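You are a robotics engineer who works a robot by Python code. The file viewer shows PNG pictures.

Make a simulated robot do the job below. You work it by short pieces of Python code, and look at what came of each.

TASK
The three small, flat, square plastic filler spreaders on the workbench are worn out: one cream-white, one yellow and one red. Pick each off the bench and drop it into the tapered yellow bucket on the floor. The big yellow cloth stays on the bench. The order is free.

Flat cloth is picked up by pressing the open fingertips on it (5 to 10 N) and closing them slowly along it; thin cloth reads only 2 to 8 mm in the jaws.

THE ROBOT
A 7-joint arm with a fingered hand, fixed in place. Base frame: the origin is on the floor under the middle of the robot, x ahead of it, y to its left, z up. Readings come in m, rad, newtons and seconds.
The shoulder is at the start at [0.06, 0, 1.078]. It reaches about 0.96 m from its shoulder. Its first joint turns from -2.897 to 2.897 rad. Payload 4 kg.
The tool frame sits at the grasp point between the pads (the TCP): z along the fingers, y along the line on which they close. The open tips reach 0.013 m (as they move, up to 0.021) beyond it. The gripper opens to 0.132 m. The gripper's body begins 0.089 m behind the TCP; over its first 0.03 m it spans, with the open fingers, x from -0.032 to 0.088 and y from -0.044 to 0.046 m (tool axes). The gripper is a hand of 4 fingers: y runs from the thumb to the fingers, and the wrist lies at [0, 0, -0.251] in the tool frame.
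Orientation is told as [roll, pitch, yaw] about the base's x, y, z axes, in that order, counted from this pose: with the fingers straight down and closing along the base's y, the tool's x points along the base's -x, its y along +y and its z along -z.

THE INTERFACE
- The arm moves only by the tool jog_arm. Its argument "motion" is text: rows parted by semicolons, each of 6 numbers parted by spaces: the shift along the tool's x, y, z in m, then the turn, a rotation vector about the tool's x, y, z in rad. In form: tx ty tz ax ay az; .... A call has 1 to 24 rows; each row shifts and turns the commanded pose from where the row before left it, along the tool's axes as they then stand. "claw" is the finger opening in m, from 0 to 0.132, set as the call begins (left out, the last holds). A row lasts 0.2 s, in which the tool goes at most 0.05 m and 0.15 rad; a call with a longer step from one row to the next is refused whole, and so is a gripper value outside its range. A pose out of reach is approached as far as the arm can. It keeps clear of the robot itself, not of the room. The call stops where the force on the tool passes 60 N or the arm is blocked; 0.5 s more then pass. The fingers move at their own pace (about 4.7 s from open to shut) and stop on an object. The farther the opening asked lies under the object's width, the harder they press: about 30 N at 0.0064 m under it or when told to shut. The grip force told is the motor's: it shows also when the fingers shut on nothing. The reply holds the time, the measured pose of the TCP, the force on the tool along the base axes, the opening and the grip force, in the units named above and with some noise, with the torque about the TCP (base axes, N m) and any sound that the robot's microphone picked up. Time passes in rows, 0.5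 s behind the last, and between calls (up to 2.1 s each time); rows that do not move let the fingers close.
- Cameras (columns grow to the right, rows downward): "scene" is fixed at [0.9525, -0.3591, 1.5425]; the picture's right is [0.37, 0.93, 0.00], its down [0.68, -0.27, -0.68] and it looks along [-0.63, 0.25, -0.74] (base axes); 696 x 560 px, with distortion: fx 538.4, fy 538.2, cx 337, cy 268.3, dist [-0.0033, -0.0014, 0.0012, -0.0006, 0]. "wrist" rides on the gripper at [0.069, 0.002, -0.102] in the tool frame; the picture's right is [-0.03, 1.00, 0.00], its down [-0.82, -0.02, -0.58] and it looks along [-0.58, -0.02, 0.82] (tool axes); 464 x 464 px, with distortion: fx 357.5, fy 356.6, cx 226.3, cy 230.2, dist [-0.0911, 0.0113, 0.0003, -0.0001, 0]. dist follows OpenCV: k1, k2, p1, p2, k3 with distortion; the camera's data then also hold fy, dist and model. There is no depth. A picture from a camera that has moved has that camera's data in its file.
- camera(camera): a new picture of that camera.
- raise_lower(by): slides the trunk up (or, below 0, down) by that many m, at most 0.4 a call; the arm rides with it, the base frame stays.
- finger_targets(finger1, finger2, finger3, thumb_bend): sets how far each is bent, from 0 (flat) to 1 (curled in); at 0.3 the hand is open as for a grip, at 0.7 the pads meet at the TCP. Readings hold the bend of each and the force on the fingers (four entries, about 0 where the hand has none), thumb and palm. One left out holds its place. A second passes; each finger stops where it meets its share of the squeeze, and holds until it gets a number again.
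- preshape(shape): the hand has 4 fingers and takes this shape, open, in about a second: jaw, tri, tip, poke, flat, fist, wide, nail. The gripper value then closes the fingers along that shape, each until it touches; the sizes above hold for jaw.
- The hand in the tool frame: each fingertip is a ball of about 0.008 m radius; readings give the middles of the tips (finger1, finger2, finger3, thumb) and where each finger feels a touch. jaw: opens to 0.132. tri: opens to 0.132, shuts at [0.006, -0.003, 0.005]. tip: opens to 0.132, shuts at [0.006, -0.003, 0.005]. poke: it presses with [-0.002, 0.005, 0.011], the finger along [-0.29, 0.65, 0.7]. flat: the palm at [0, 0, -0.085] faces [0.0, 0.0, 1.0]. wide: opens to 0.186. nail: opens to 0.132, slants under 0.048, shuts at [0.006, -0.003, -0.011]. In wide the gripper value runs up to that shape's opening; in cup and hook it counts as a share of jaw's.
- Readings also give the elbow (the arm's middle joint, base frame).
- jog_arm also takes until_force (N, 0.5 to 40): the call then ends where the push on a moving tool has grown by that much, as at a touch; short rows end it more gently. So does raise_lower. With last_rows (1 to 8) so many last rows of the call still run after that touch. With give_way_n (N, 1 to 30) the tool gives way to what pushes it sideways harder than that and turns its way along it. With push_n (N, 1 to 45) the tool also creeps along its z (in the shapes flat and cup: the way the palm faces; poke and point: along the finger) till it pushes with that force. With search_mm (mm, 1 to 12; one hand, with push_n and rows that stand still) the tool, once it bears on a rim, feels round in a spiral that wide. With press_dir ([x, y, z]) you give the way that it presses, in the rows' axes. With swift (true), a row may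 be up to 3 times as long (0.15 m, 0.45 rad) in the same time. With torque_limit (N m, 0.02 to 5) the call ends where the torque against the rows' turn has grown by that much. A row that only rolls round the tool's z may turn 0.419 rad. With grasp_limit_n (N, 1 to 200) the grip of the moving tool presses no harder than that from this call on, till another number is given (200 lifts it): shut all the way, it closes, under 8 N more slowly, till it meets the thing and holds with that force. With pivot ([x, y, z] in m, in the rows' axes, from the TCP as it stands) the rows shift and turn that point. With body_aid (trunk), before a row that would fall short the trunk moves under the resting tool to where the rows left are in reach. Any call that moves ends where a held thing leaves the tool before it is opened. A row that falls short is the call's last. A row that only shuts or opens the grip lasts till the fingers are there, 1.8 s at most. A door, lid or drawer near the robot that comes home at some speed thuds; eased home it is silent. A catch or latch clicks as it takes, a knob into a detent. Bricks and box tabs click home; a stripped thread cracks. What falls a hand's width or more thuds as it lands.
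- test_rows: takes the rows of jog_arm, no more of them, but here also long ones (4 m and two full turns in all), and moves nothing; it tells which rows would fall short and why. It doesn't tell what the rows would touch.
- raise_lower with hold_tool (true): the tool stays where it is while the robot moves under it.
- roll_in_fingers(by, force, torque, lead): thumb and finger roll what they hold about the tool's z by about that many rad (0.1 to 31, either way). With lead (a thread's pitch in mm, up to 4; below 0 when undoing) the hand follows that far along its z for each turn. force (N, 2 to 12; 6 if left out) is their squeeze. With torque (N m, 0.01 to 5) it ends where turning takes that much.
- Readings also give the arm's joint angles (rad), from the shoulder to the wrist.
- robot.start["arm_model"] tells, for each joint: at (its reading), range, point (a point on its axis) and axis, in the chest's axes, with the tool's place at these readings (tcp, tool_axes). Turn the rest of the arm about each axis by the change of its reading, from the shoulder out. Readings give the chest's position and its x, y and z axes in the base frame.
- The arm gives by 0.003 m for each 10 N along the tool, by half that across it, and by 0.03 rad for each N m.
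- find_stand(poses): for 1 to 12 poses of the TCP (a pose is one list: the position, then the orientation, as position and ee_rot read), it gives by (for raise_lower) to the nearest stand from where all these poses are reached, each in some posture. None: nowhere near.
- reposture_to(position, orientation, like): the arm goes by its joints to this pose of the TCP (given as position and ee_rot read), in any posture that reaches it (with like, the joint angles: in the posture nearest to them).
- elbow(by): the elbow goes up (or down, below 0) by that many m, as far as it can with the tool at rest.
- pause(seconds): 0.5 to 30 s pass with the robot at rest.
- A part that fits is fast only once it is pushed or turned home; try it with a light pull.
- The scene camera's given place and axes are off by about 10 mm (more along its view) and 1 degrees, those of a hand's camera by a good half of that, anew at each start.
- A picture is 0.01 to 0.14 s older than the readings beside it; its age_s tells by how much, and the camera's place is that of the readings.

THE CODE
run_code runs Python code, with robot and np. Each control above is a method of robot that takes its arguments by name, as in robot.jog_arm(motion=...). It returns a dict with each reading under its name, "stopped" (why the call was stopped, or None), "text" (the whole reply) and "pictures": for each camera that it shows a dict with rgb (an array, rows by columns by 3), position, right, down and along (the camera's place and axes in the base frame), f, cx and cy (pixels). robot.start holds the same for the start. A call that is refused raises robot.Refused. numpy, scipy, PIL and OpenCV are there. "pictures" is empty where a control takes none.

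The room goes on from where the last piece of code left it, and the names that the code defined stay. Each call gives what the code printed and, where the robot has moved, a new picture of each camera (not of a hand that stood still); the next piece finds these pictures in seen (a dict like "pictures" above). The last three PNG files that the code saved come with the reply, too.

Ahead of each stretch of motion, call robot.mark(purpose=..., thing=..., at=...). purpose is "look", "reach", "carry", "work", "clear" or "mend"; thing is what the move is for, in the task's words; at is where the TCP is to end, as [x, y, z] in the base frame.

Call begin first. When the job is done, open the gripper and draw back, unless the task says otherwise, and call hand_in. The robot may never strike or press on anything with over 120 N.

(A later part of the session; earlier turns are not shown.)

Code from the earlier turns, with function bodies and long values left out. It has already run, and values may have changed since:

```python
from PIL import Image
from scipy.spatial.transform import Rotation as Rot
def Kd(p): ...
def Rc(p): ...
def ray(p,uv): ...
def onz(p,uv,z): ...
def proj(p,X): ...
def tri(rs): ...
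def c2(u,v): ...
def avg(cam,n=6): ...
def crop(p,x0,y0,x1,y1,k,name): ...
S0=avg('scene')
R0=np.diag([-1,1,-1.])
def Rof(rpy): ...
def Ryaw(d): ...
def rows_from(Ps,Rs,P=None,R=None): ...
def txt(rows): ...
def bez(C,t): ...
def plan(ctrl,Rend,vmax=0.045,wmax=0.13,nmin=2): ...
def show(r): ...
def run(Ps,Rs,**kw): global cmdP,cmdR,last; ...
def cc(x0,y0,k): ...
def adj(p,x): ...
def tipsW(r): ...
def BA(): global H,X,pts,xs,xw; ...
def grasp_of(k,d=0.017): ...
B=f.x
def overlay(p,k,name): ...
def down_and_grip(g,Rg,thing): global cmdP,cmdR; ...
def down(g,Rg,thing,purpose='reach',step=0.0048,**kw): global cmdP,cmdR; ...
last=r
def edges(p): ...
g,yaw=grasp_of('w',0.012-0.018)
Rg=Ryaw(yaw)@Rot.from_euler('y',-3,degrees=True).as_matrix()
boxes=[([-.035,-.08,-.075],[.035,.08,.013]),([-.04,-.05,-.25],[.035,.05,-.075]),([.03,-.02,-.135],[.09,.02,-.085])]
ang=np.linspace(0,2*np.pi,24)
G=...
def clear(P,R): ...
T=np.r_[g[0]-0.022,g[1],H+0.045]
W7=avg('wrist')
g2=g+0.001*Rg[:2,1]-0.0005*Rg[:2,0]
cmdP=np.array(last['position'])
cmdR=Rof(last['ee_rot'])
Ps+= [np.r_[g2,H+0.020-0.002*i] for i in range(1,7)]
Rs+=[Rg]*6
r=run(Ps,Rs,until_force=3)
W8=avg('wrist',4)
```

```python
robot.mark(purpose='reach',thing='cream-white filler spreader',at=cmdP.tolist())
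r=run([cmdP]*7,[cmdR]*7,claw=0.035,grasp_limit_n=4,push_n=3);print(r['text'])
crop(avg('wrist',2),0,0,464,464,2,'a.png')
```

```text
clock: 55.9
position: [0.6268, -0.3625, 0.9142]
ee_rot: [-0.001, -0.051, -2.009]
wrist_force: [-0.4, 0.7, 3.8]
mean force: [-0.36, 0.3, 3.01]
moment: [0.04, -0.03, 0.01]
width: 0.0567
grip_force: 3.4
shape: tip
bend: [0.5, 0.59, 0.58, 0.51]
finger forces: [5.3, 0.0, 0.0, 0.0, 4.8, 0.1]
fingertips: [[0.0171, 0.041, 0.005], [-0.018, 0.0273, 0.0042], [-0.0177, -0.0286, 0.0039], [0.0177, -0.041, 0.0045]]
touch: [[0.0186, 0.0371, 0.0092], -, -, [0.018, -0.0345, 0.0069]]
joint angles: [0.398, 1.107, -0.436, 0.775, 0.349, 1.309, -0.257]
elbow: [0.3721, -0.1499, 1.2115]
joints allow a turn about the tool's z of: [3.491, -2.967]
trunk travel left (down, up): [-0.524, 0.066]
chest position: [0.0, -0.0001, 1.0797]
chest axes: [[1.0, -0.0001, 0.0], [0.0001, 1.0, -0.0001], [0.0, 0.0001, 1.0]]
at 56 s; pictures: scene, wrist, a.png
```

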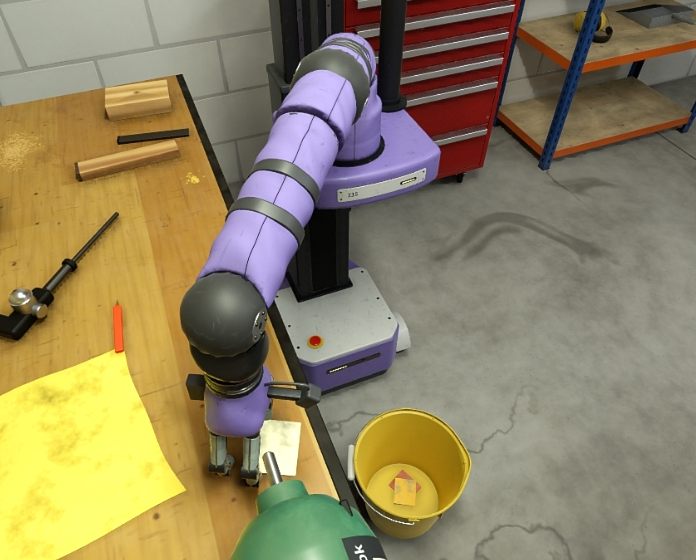

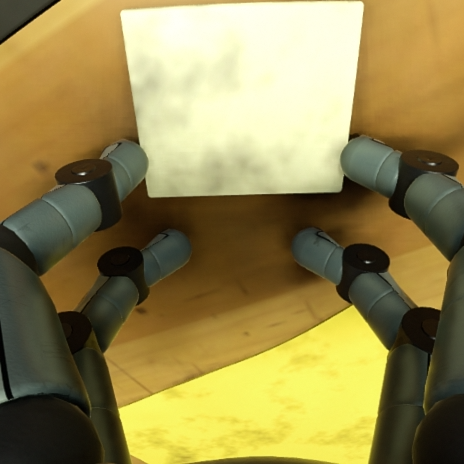

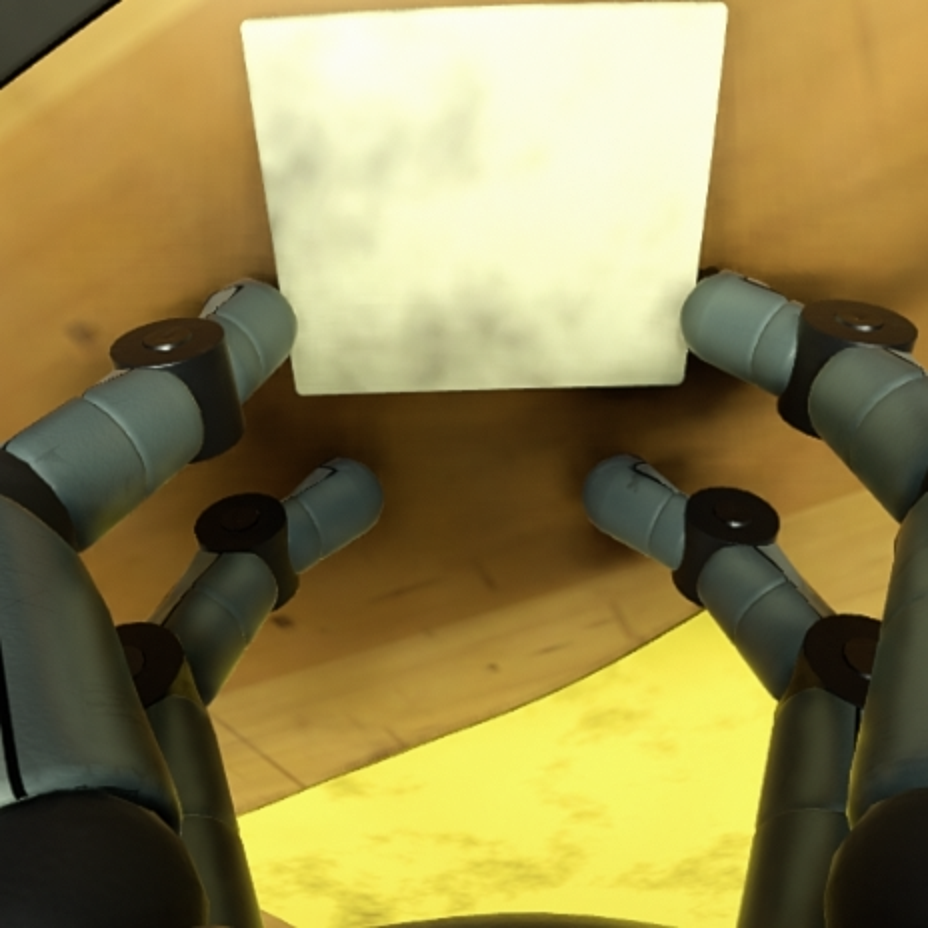

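```python
P=cmdP.copy()
Ps=[P+d for d in np.array([[0,0,.003],[0,0,.007],[-.002,0,.013],[-.007,0,.019],[-.015,0,.024],[-.022,0,.027]])]
print([round(clear(p,cmdR),3) for p in Ps])
robot.mark(purpose='carry',thing='cream-white filler spreader',at=Ps[-1].tolist())
r=run(Ps,[cmdR]*6);print(r['text'])
A=avg('wrist',3);crop(A,0,0,464,464,2,'a.png');crop(avg('scene',3),150,320,350,520,6,'b.png')
```

```text
[np.float64(0.014), np.float64(0.015), np.float64(0.017), np.float64(0.014), np.float64(0.013), np.float64(0.015)]
clock: 57.6
position: [0.6051, -0.3623, 0.9407]
ee_rot: [-0.002, -0.053, -2.011]
wrist_force: [-0.2, -0.3, -1.1]
moment: [0.03, 0.0, 0.03]
width: 0.0565
grip_force: 4.0
shape: tip
bend: [0.5, 0.59, 0.58, 0.51]
finger forces: [3.8, 0.0, 0.0, 0.0, 3.7, 0.0]
fingertips: [[0.0171, 0.041, 0.005], [-0.018, 0.0273, 0.0042], [-0.0174, -0.0273, 0.0046], [0.0181, -0.0391, 0.0053]]
touch: [[0.0186, 0.0354, 0.0078], -, -, [0.018, -0.0339, 0.0089]]
joint angles: [0.386, 1.007, -0.443, 0.906, 0.333, 1.281, -0.291]
elbow: [0.3617, -0.1424, 1.2467]
joints allow a turn about the tool's z of: [3.491, -2.967]
trunk travel left (down, up): [-0.524, 0.066]
chest position: [0.0002, -0.0003, 1.0797]
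chest axes: [[1.0, -0.0001, -0.0002], [0.0001, 1.0, 0.0001], [0.0002, -0.0001, 1.0]]
at 58 s; pictures: scene, wrist, a.png, b.png
```

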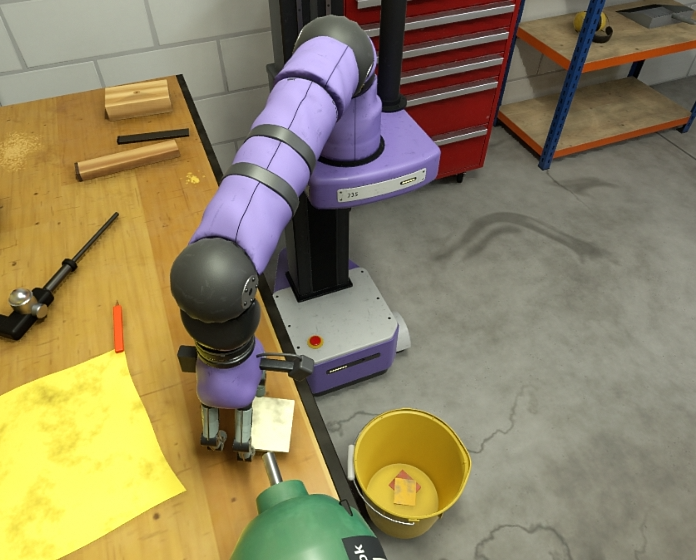

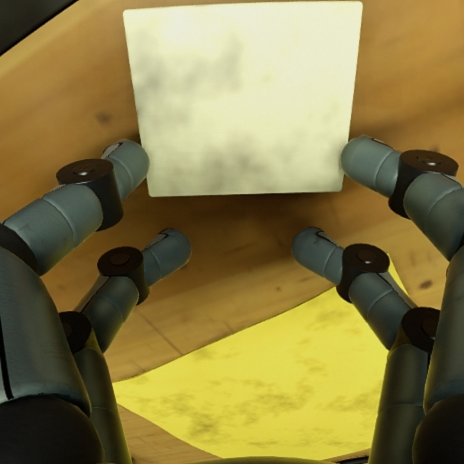

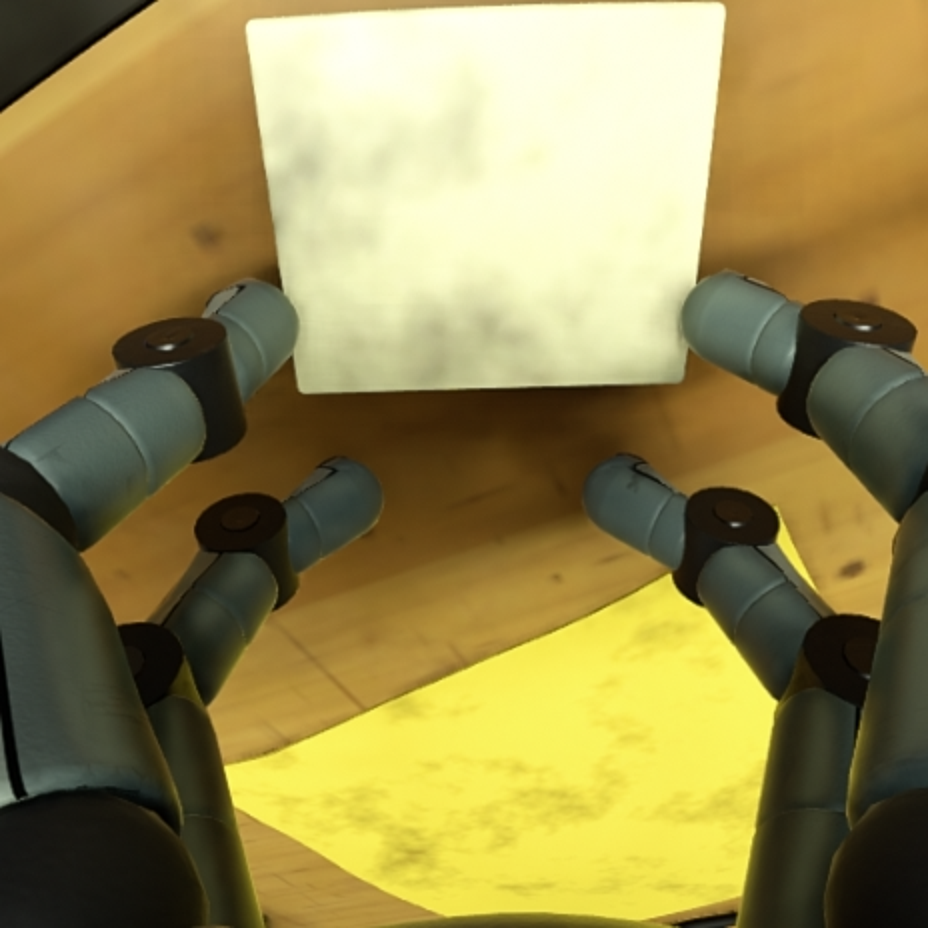

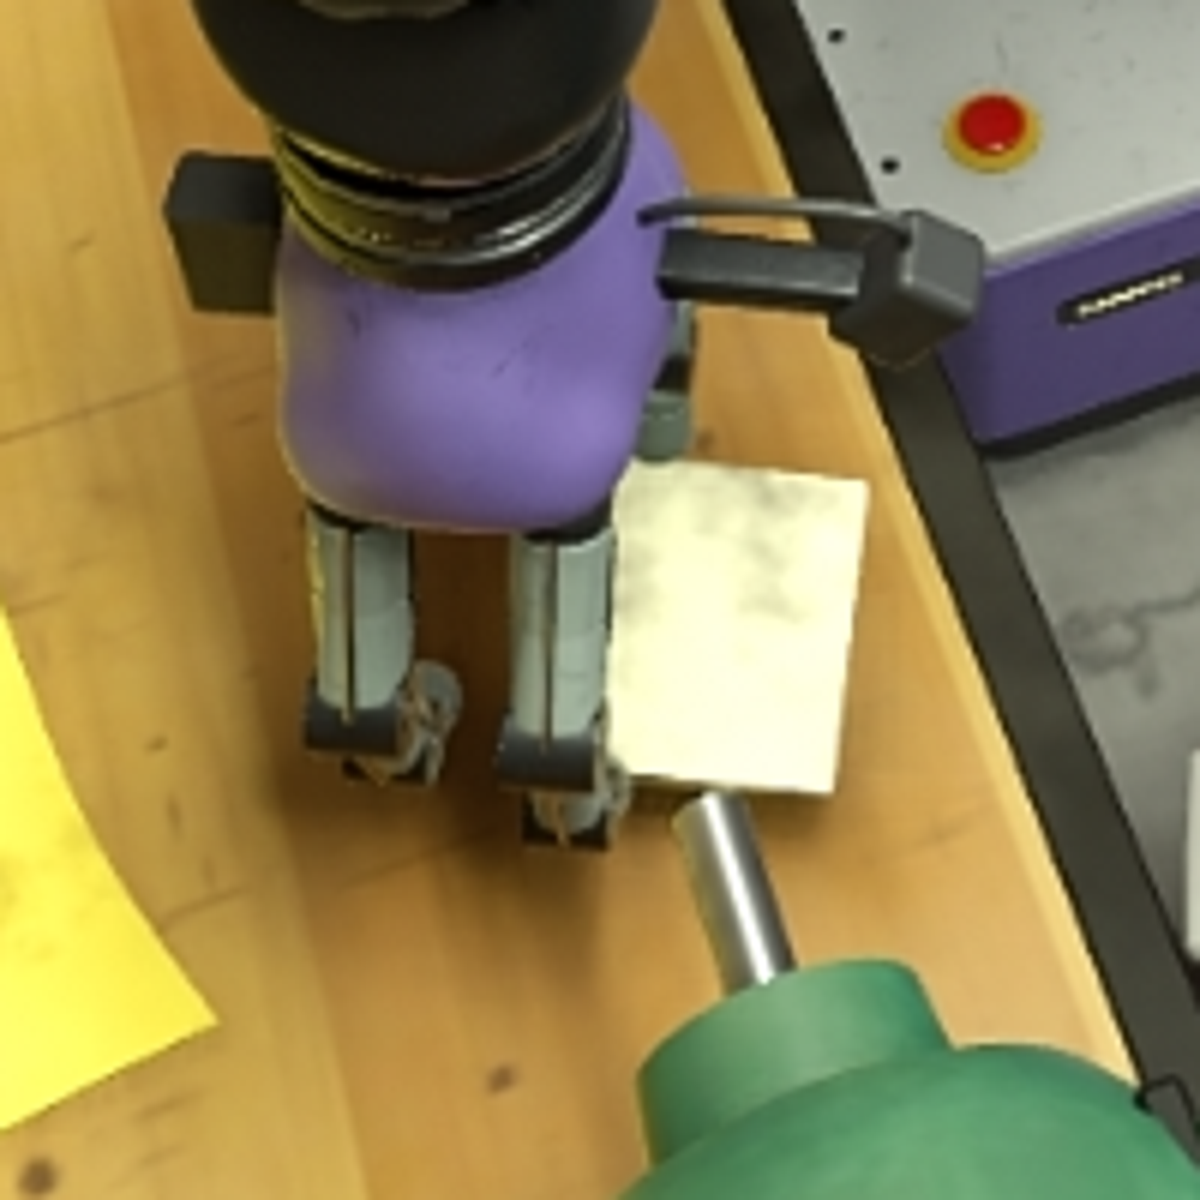

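```python
def sides(p):
    im=p['rgb'].astype(float)[:,:,2];o=[]
    for y in(30,110):
        for a,b in((118,148),(342,370)):
            d=np.abs(np.diff(im[y-6:y+6,a:b],axis=1));d=np.where(d>.3*d.max(),d,0).sum(0);o.append(a+(d*np.arange(len(d))).sum()/d.sum())
    return np.array(o)
r=robot.pause(seconds=1.5);last=r;print(r['width'],r['finger forces'],r['fingertips'])
A2=avg('wrist',3);dd=sides(A2)-sides(A);print(dd)
Rd=Rot.from_euler('y',8,degrees=True).as_matrix()@Ryaw(-115)
D=np.array([B[0],B[1],B[2]+0.10])-0.03*Rd[:,0]
Ps,Rs=plan([cmdP+[-0.09,0.02,0.06],[D[0],0.04,1.04],[D[0],D[1],0.88],D],Rd,vmax=0.048,nmin=24)
t=robot.test_rows(motion=txt(rows_from(Ps,Rs)))['text'];print(len(Ps),D,t,[float(round(clear(p,R),3)) for p,R in zip(Ps,Rs)][:6]);print(np.array(Ps)[:12])
if t.startswith('every row') and np.abs(dd).max()<0.4 and r['finger forces'][0]>3:
    robot.mark(purpose='carry',thing='cream-white filler spreader',at=D.tolist())
    r=run(Ps,Rs);print(r['text'])
```

```text
0.0565 [3.8, 0.0, 0.0, 0.0, 3.7, 0.0] [[0.0171, 0.041, 0.005], [-0.018, 0.0273, 0.0042], [-0.0174, -0.0273, 0.0046], [0.0181, -0.0391, 0.0053]]
[ 0.0268 -0.0597 -0.04   -0.0272]
24 [ 0.4717 -0.0266  0.3545] every row is in reach
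fingertips at the last pose, as now bent (base frame): [[0.518, -0.029, 0.342], [0.49, -0.056, 0.347], [0.441, -0.033, 0.353], [0.445, 0.005, 0.352]] [0.023, 0.044, 0.073, 0.103, 0.131, 0.159]
[[ 0.5921 -0.3569  0.9497]
 [ 0.5715 -0.3357  0.9633]
 [ 0.552  -0.3017  0.9746]
 [ 0.5365 -0.2645  0.9811]
 [ 0.5233 -0.2258  0.9828]
 [ 0.5119 -0.1867  0.9792]
 [ 0.5019 -0.1485  0.9689]
 [ 0.4935 -0.1132  0.9503]
 [ 0.4868 -0.0836  0.9231]
 [ 0.4819 -0.0616  0.8891]
 [ 0.4786 -0.0465  0.8513]
 [ 0.4763 -0.0367  0.8117]]
clock: 64.4
position: [0.4728, -0.0282, 0.352]
ee_rot: [-0.125, -0.058, -2.005]
wrist_force: [-0.9, -0.3, -0.2]
moment: [0.03, -0.01, -0.01]
width: 0.0565
grip_force: 4.3
shape: tip
bend: [0.5, 0.59, 0.58, 0.51]
finger forces: [3.8, 0.0, 0.1, 0.0, 3.8, 0.0]
fingertips: [[0.0171, 0.041, 0.005], [-0.018, 0.0273, 0.0042], [-0.0174, -0.0273, 0.0046], [0.0181, -0.0391, 0.0053]]
touch: [[0.0182, 0.036, 0.0083], -, -, [0.0182, -0.0339, 0.0086]]
joint angles: [-0.045, 1.943, -0.171, 0.965, 0.454, 0.403, 0.101]
elbow: [0.3915, 0.0072, 0.9114]
joints allow a turn about the tool's z of: [3.316, -4.014]
trunk travel left (down, up): [-0.524, 0.066]
chest position: [0.0001, -0.0002, 1.0799]
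chest axes: [[1.0, -0.0001, -0.0002], [0.0001, 1.0, 0.0], [0.0002, 0.0, 1.0]]
at 64 s; pictures: scene, wrist
```

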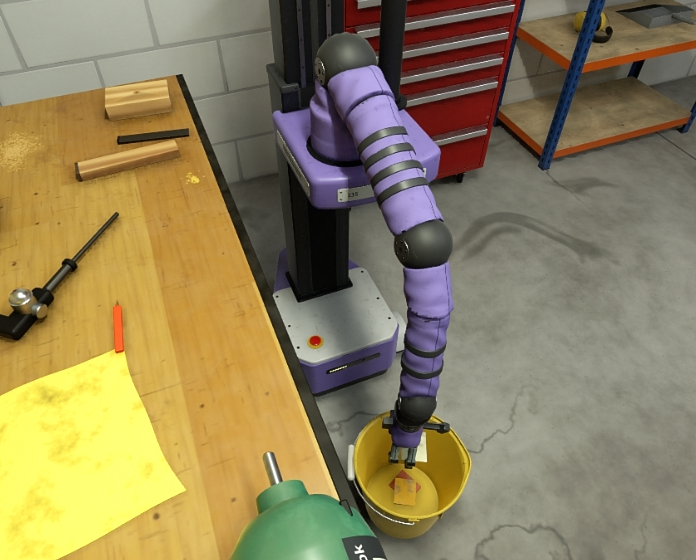

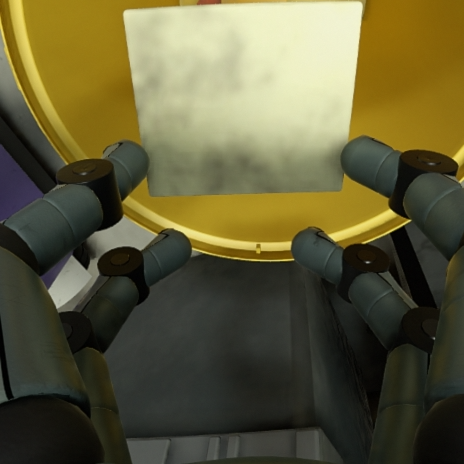

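```python
U=cmdP+[0,0.01,0.25]
robot.mark(purpose='clear',thing='cream-white filler spreader',at=U.tolist())
r=run([cmdP]*2,[cmdR]*2,claw=0.086);print(r['width'],r.get('heard'),r['finger forces'])
r=run(*plan([U],cmdR),claw=0.132);show(r)
SE=avg('scene',5);crop(SE,340,395,485,545,8,'a.png')
Image.fromarray(np.hstack([S0['rgb'],SE['rgb']])).save('b.png')
Image.fromarray(np.clip(np.abs(SE['rgb'].astype(int)-S0['rgb'])*3,0,255).astype(np.uint8)).save('c.png')
```

```text
0.0867 thud [0.0, 0.0, 0.0, 0.0, 0.0, 0.1]
stopped None
clock 67.7
position [0.4695, -0.0165, 0.6022]
ee_rot [-0.12, -0.055, -2.005]
wrist_force [0.4, 0.8, 0.1]
moment [0.0, 0.0, 0.01]
width 0.1319
grip_force 0.1
shape tip
finger forces [0.0, 0.1, 0.1, 0.0, 0.0, 0.0]
fingertips [[0.0182, 0.0741, 0.0061], [-0.0181, 0.0737, 0.0053], [-0.0171, -0.0742, 0.0066], [0.0189, -0.0742, 0.0066]]
joint angles [-0.089, 1.225, -0.155, 1.782, 0.51, 0.311, -0.035]
elbow [0.4192, 0.0263, 1.1683]
at 68 s; pictures: scene, wrist, a.png, b.png, c.png
```

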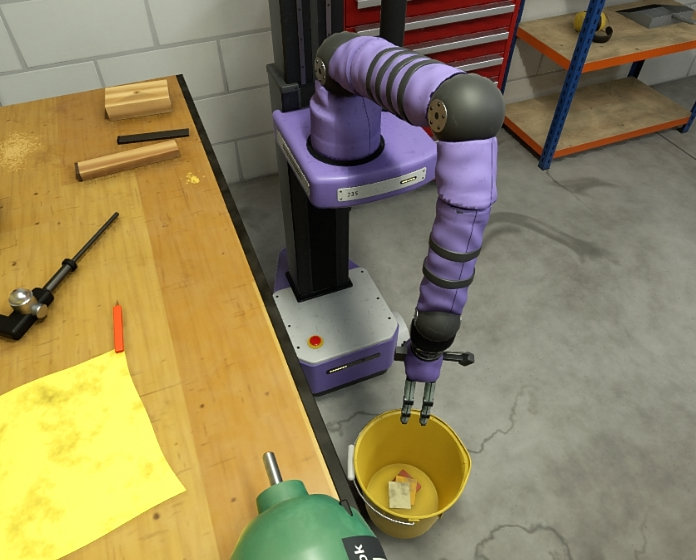

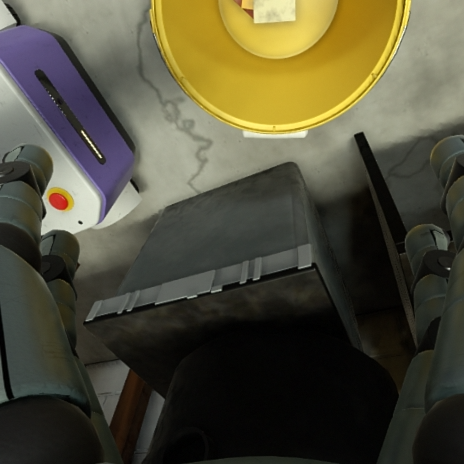

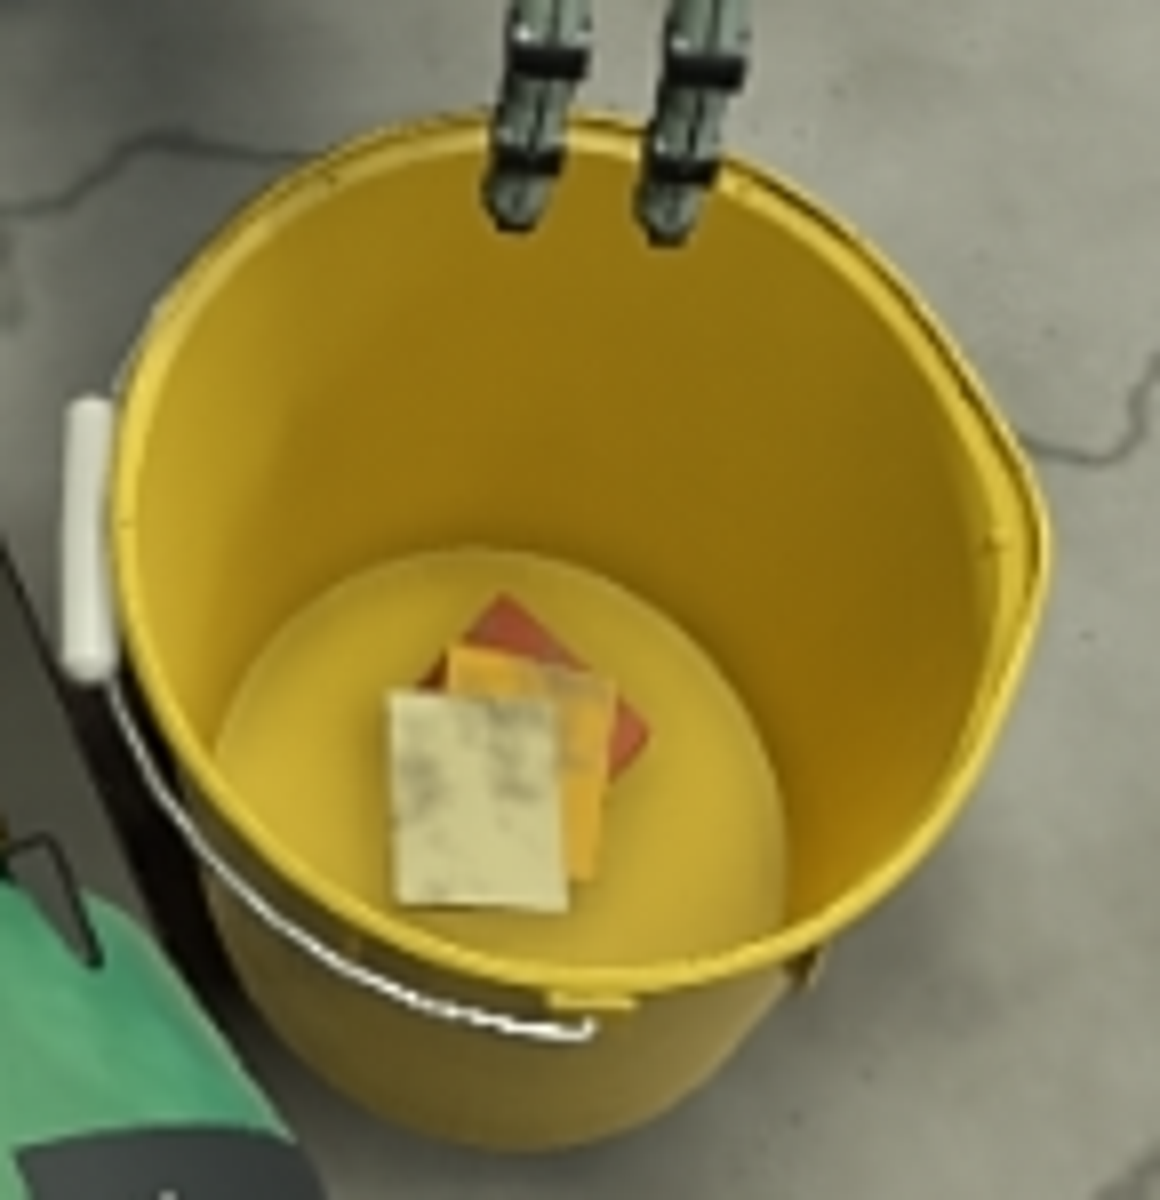

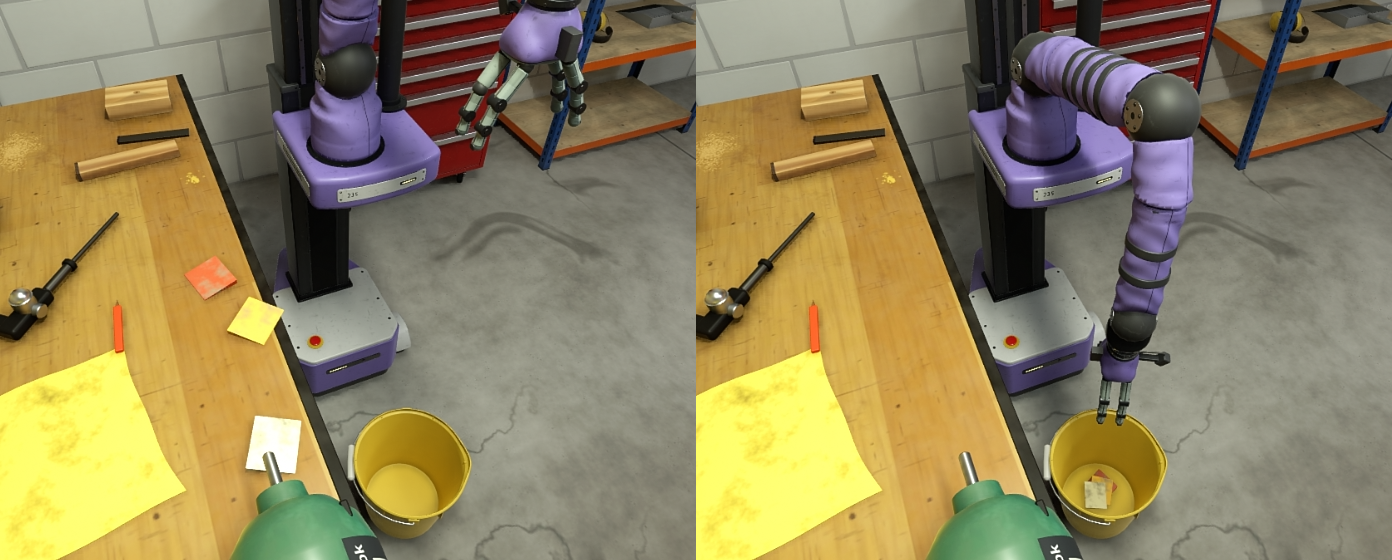

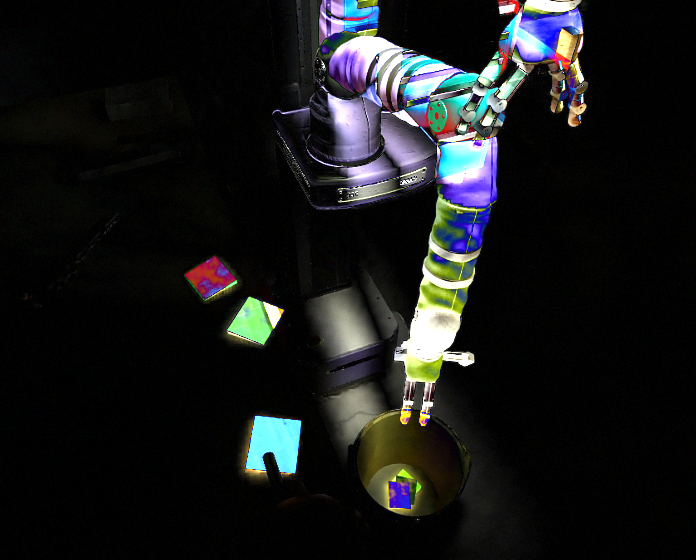

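Request:
hand_in()

```text
Handed in.
```

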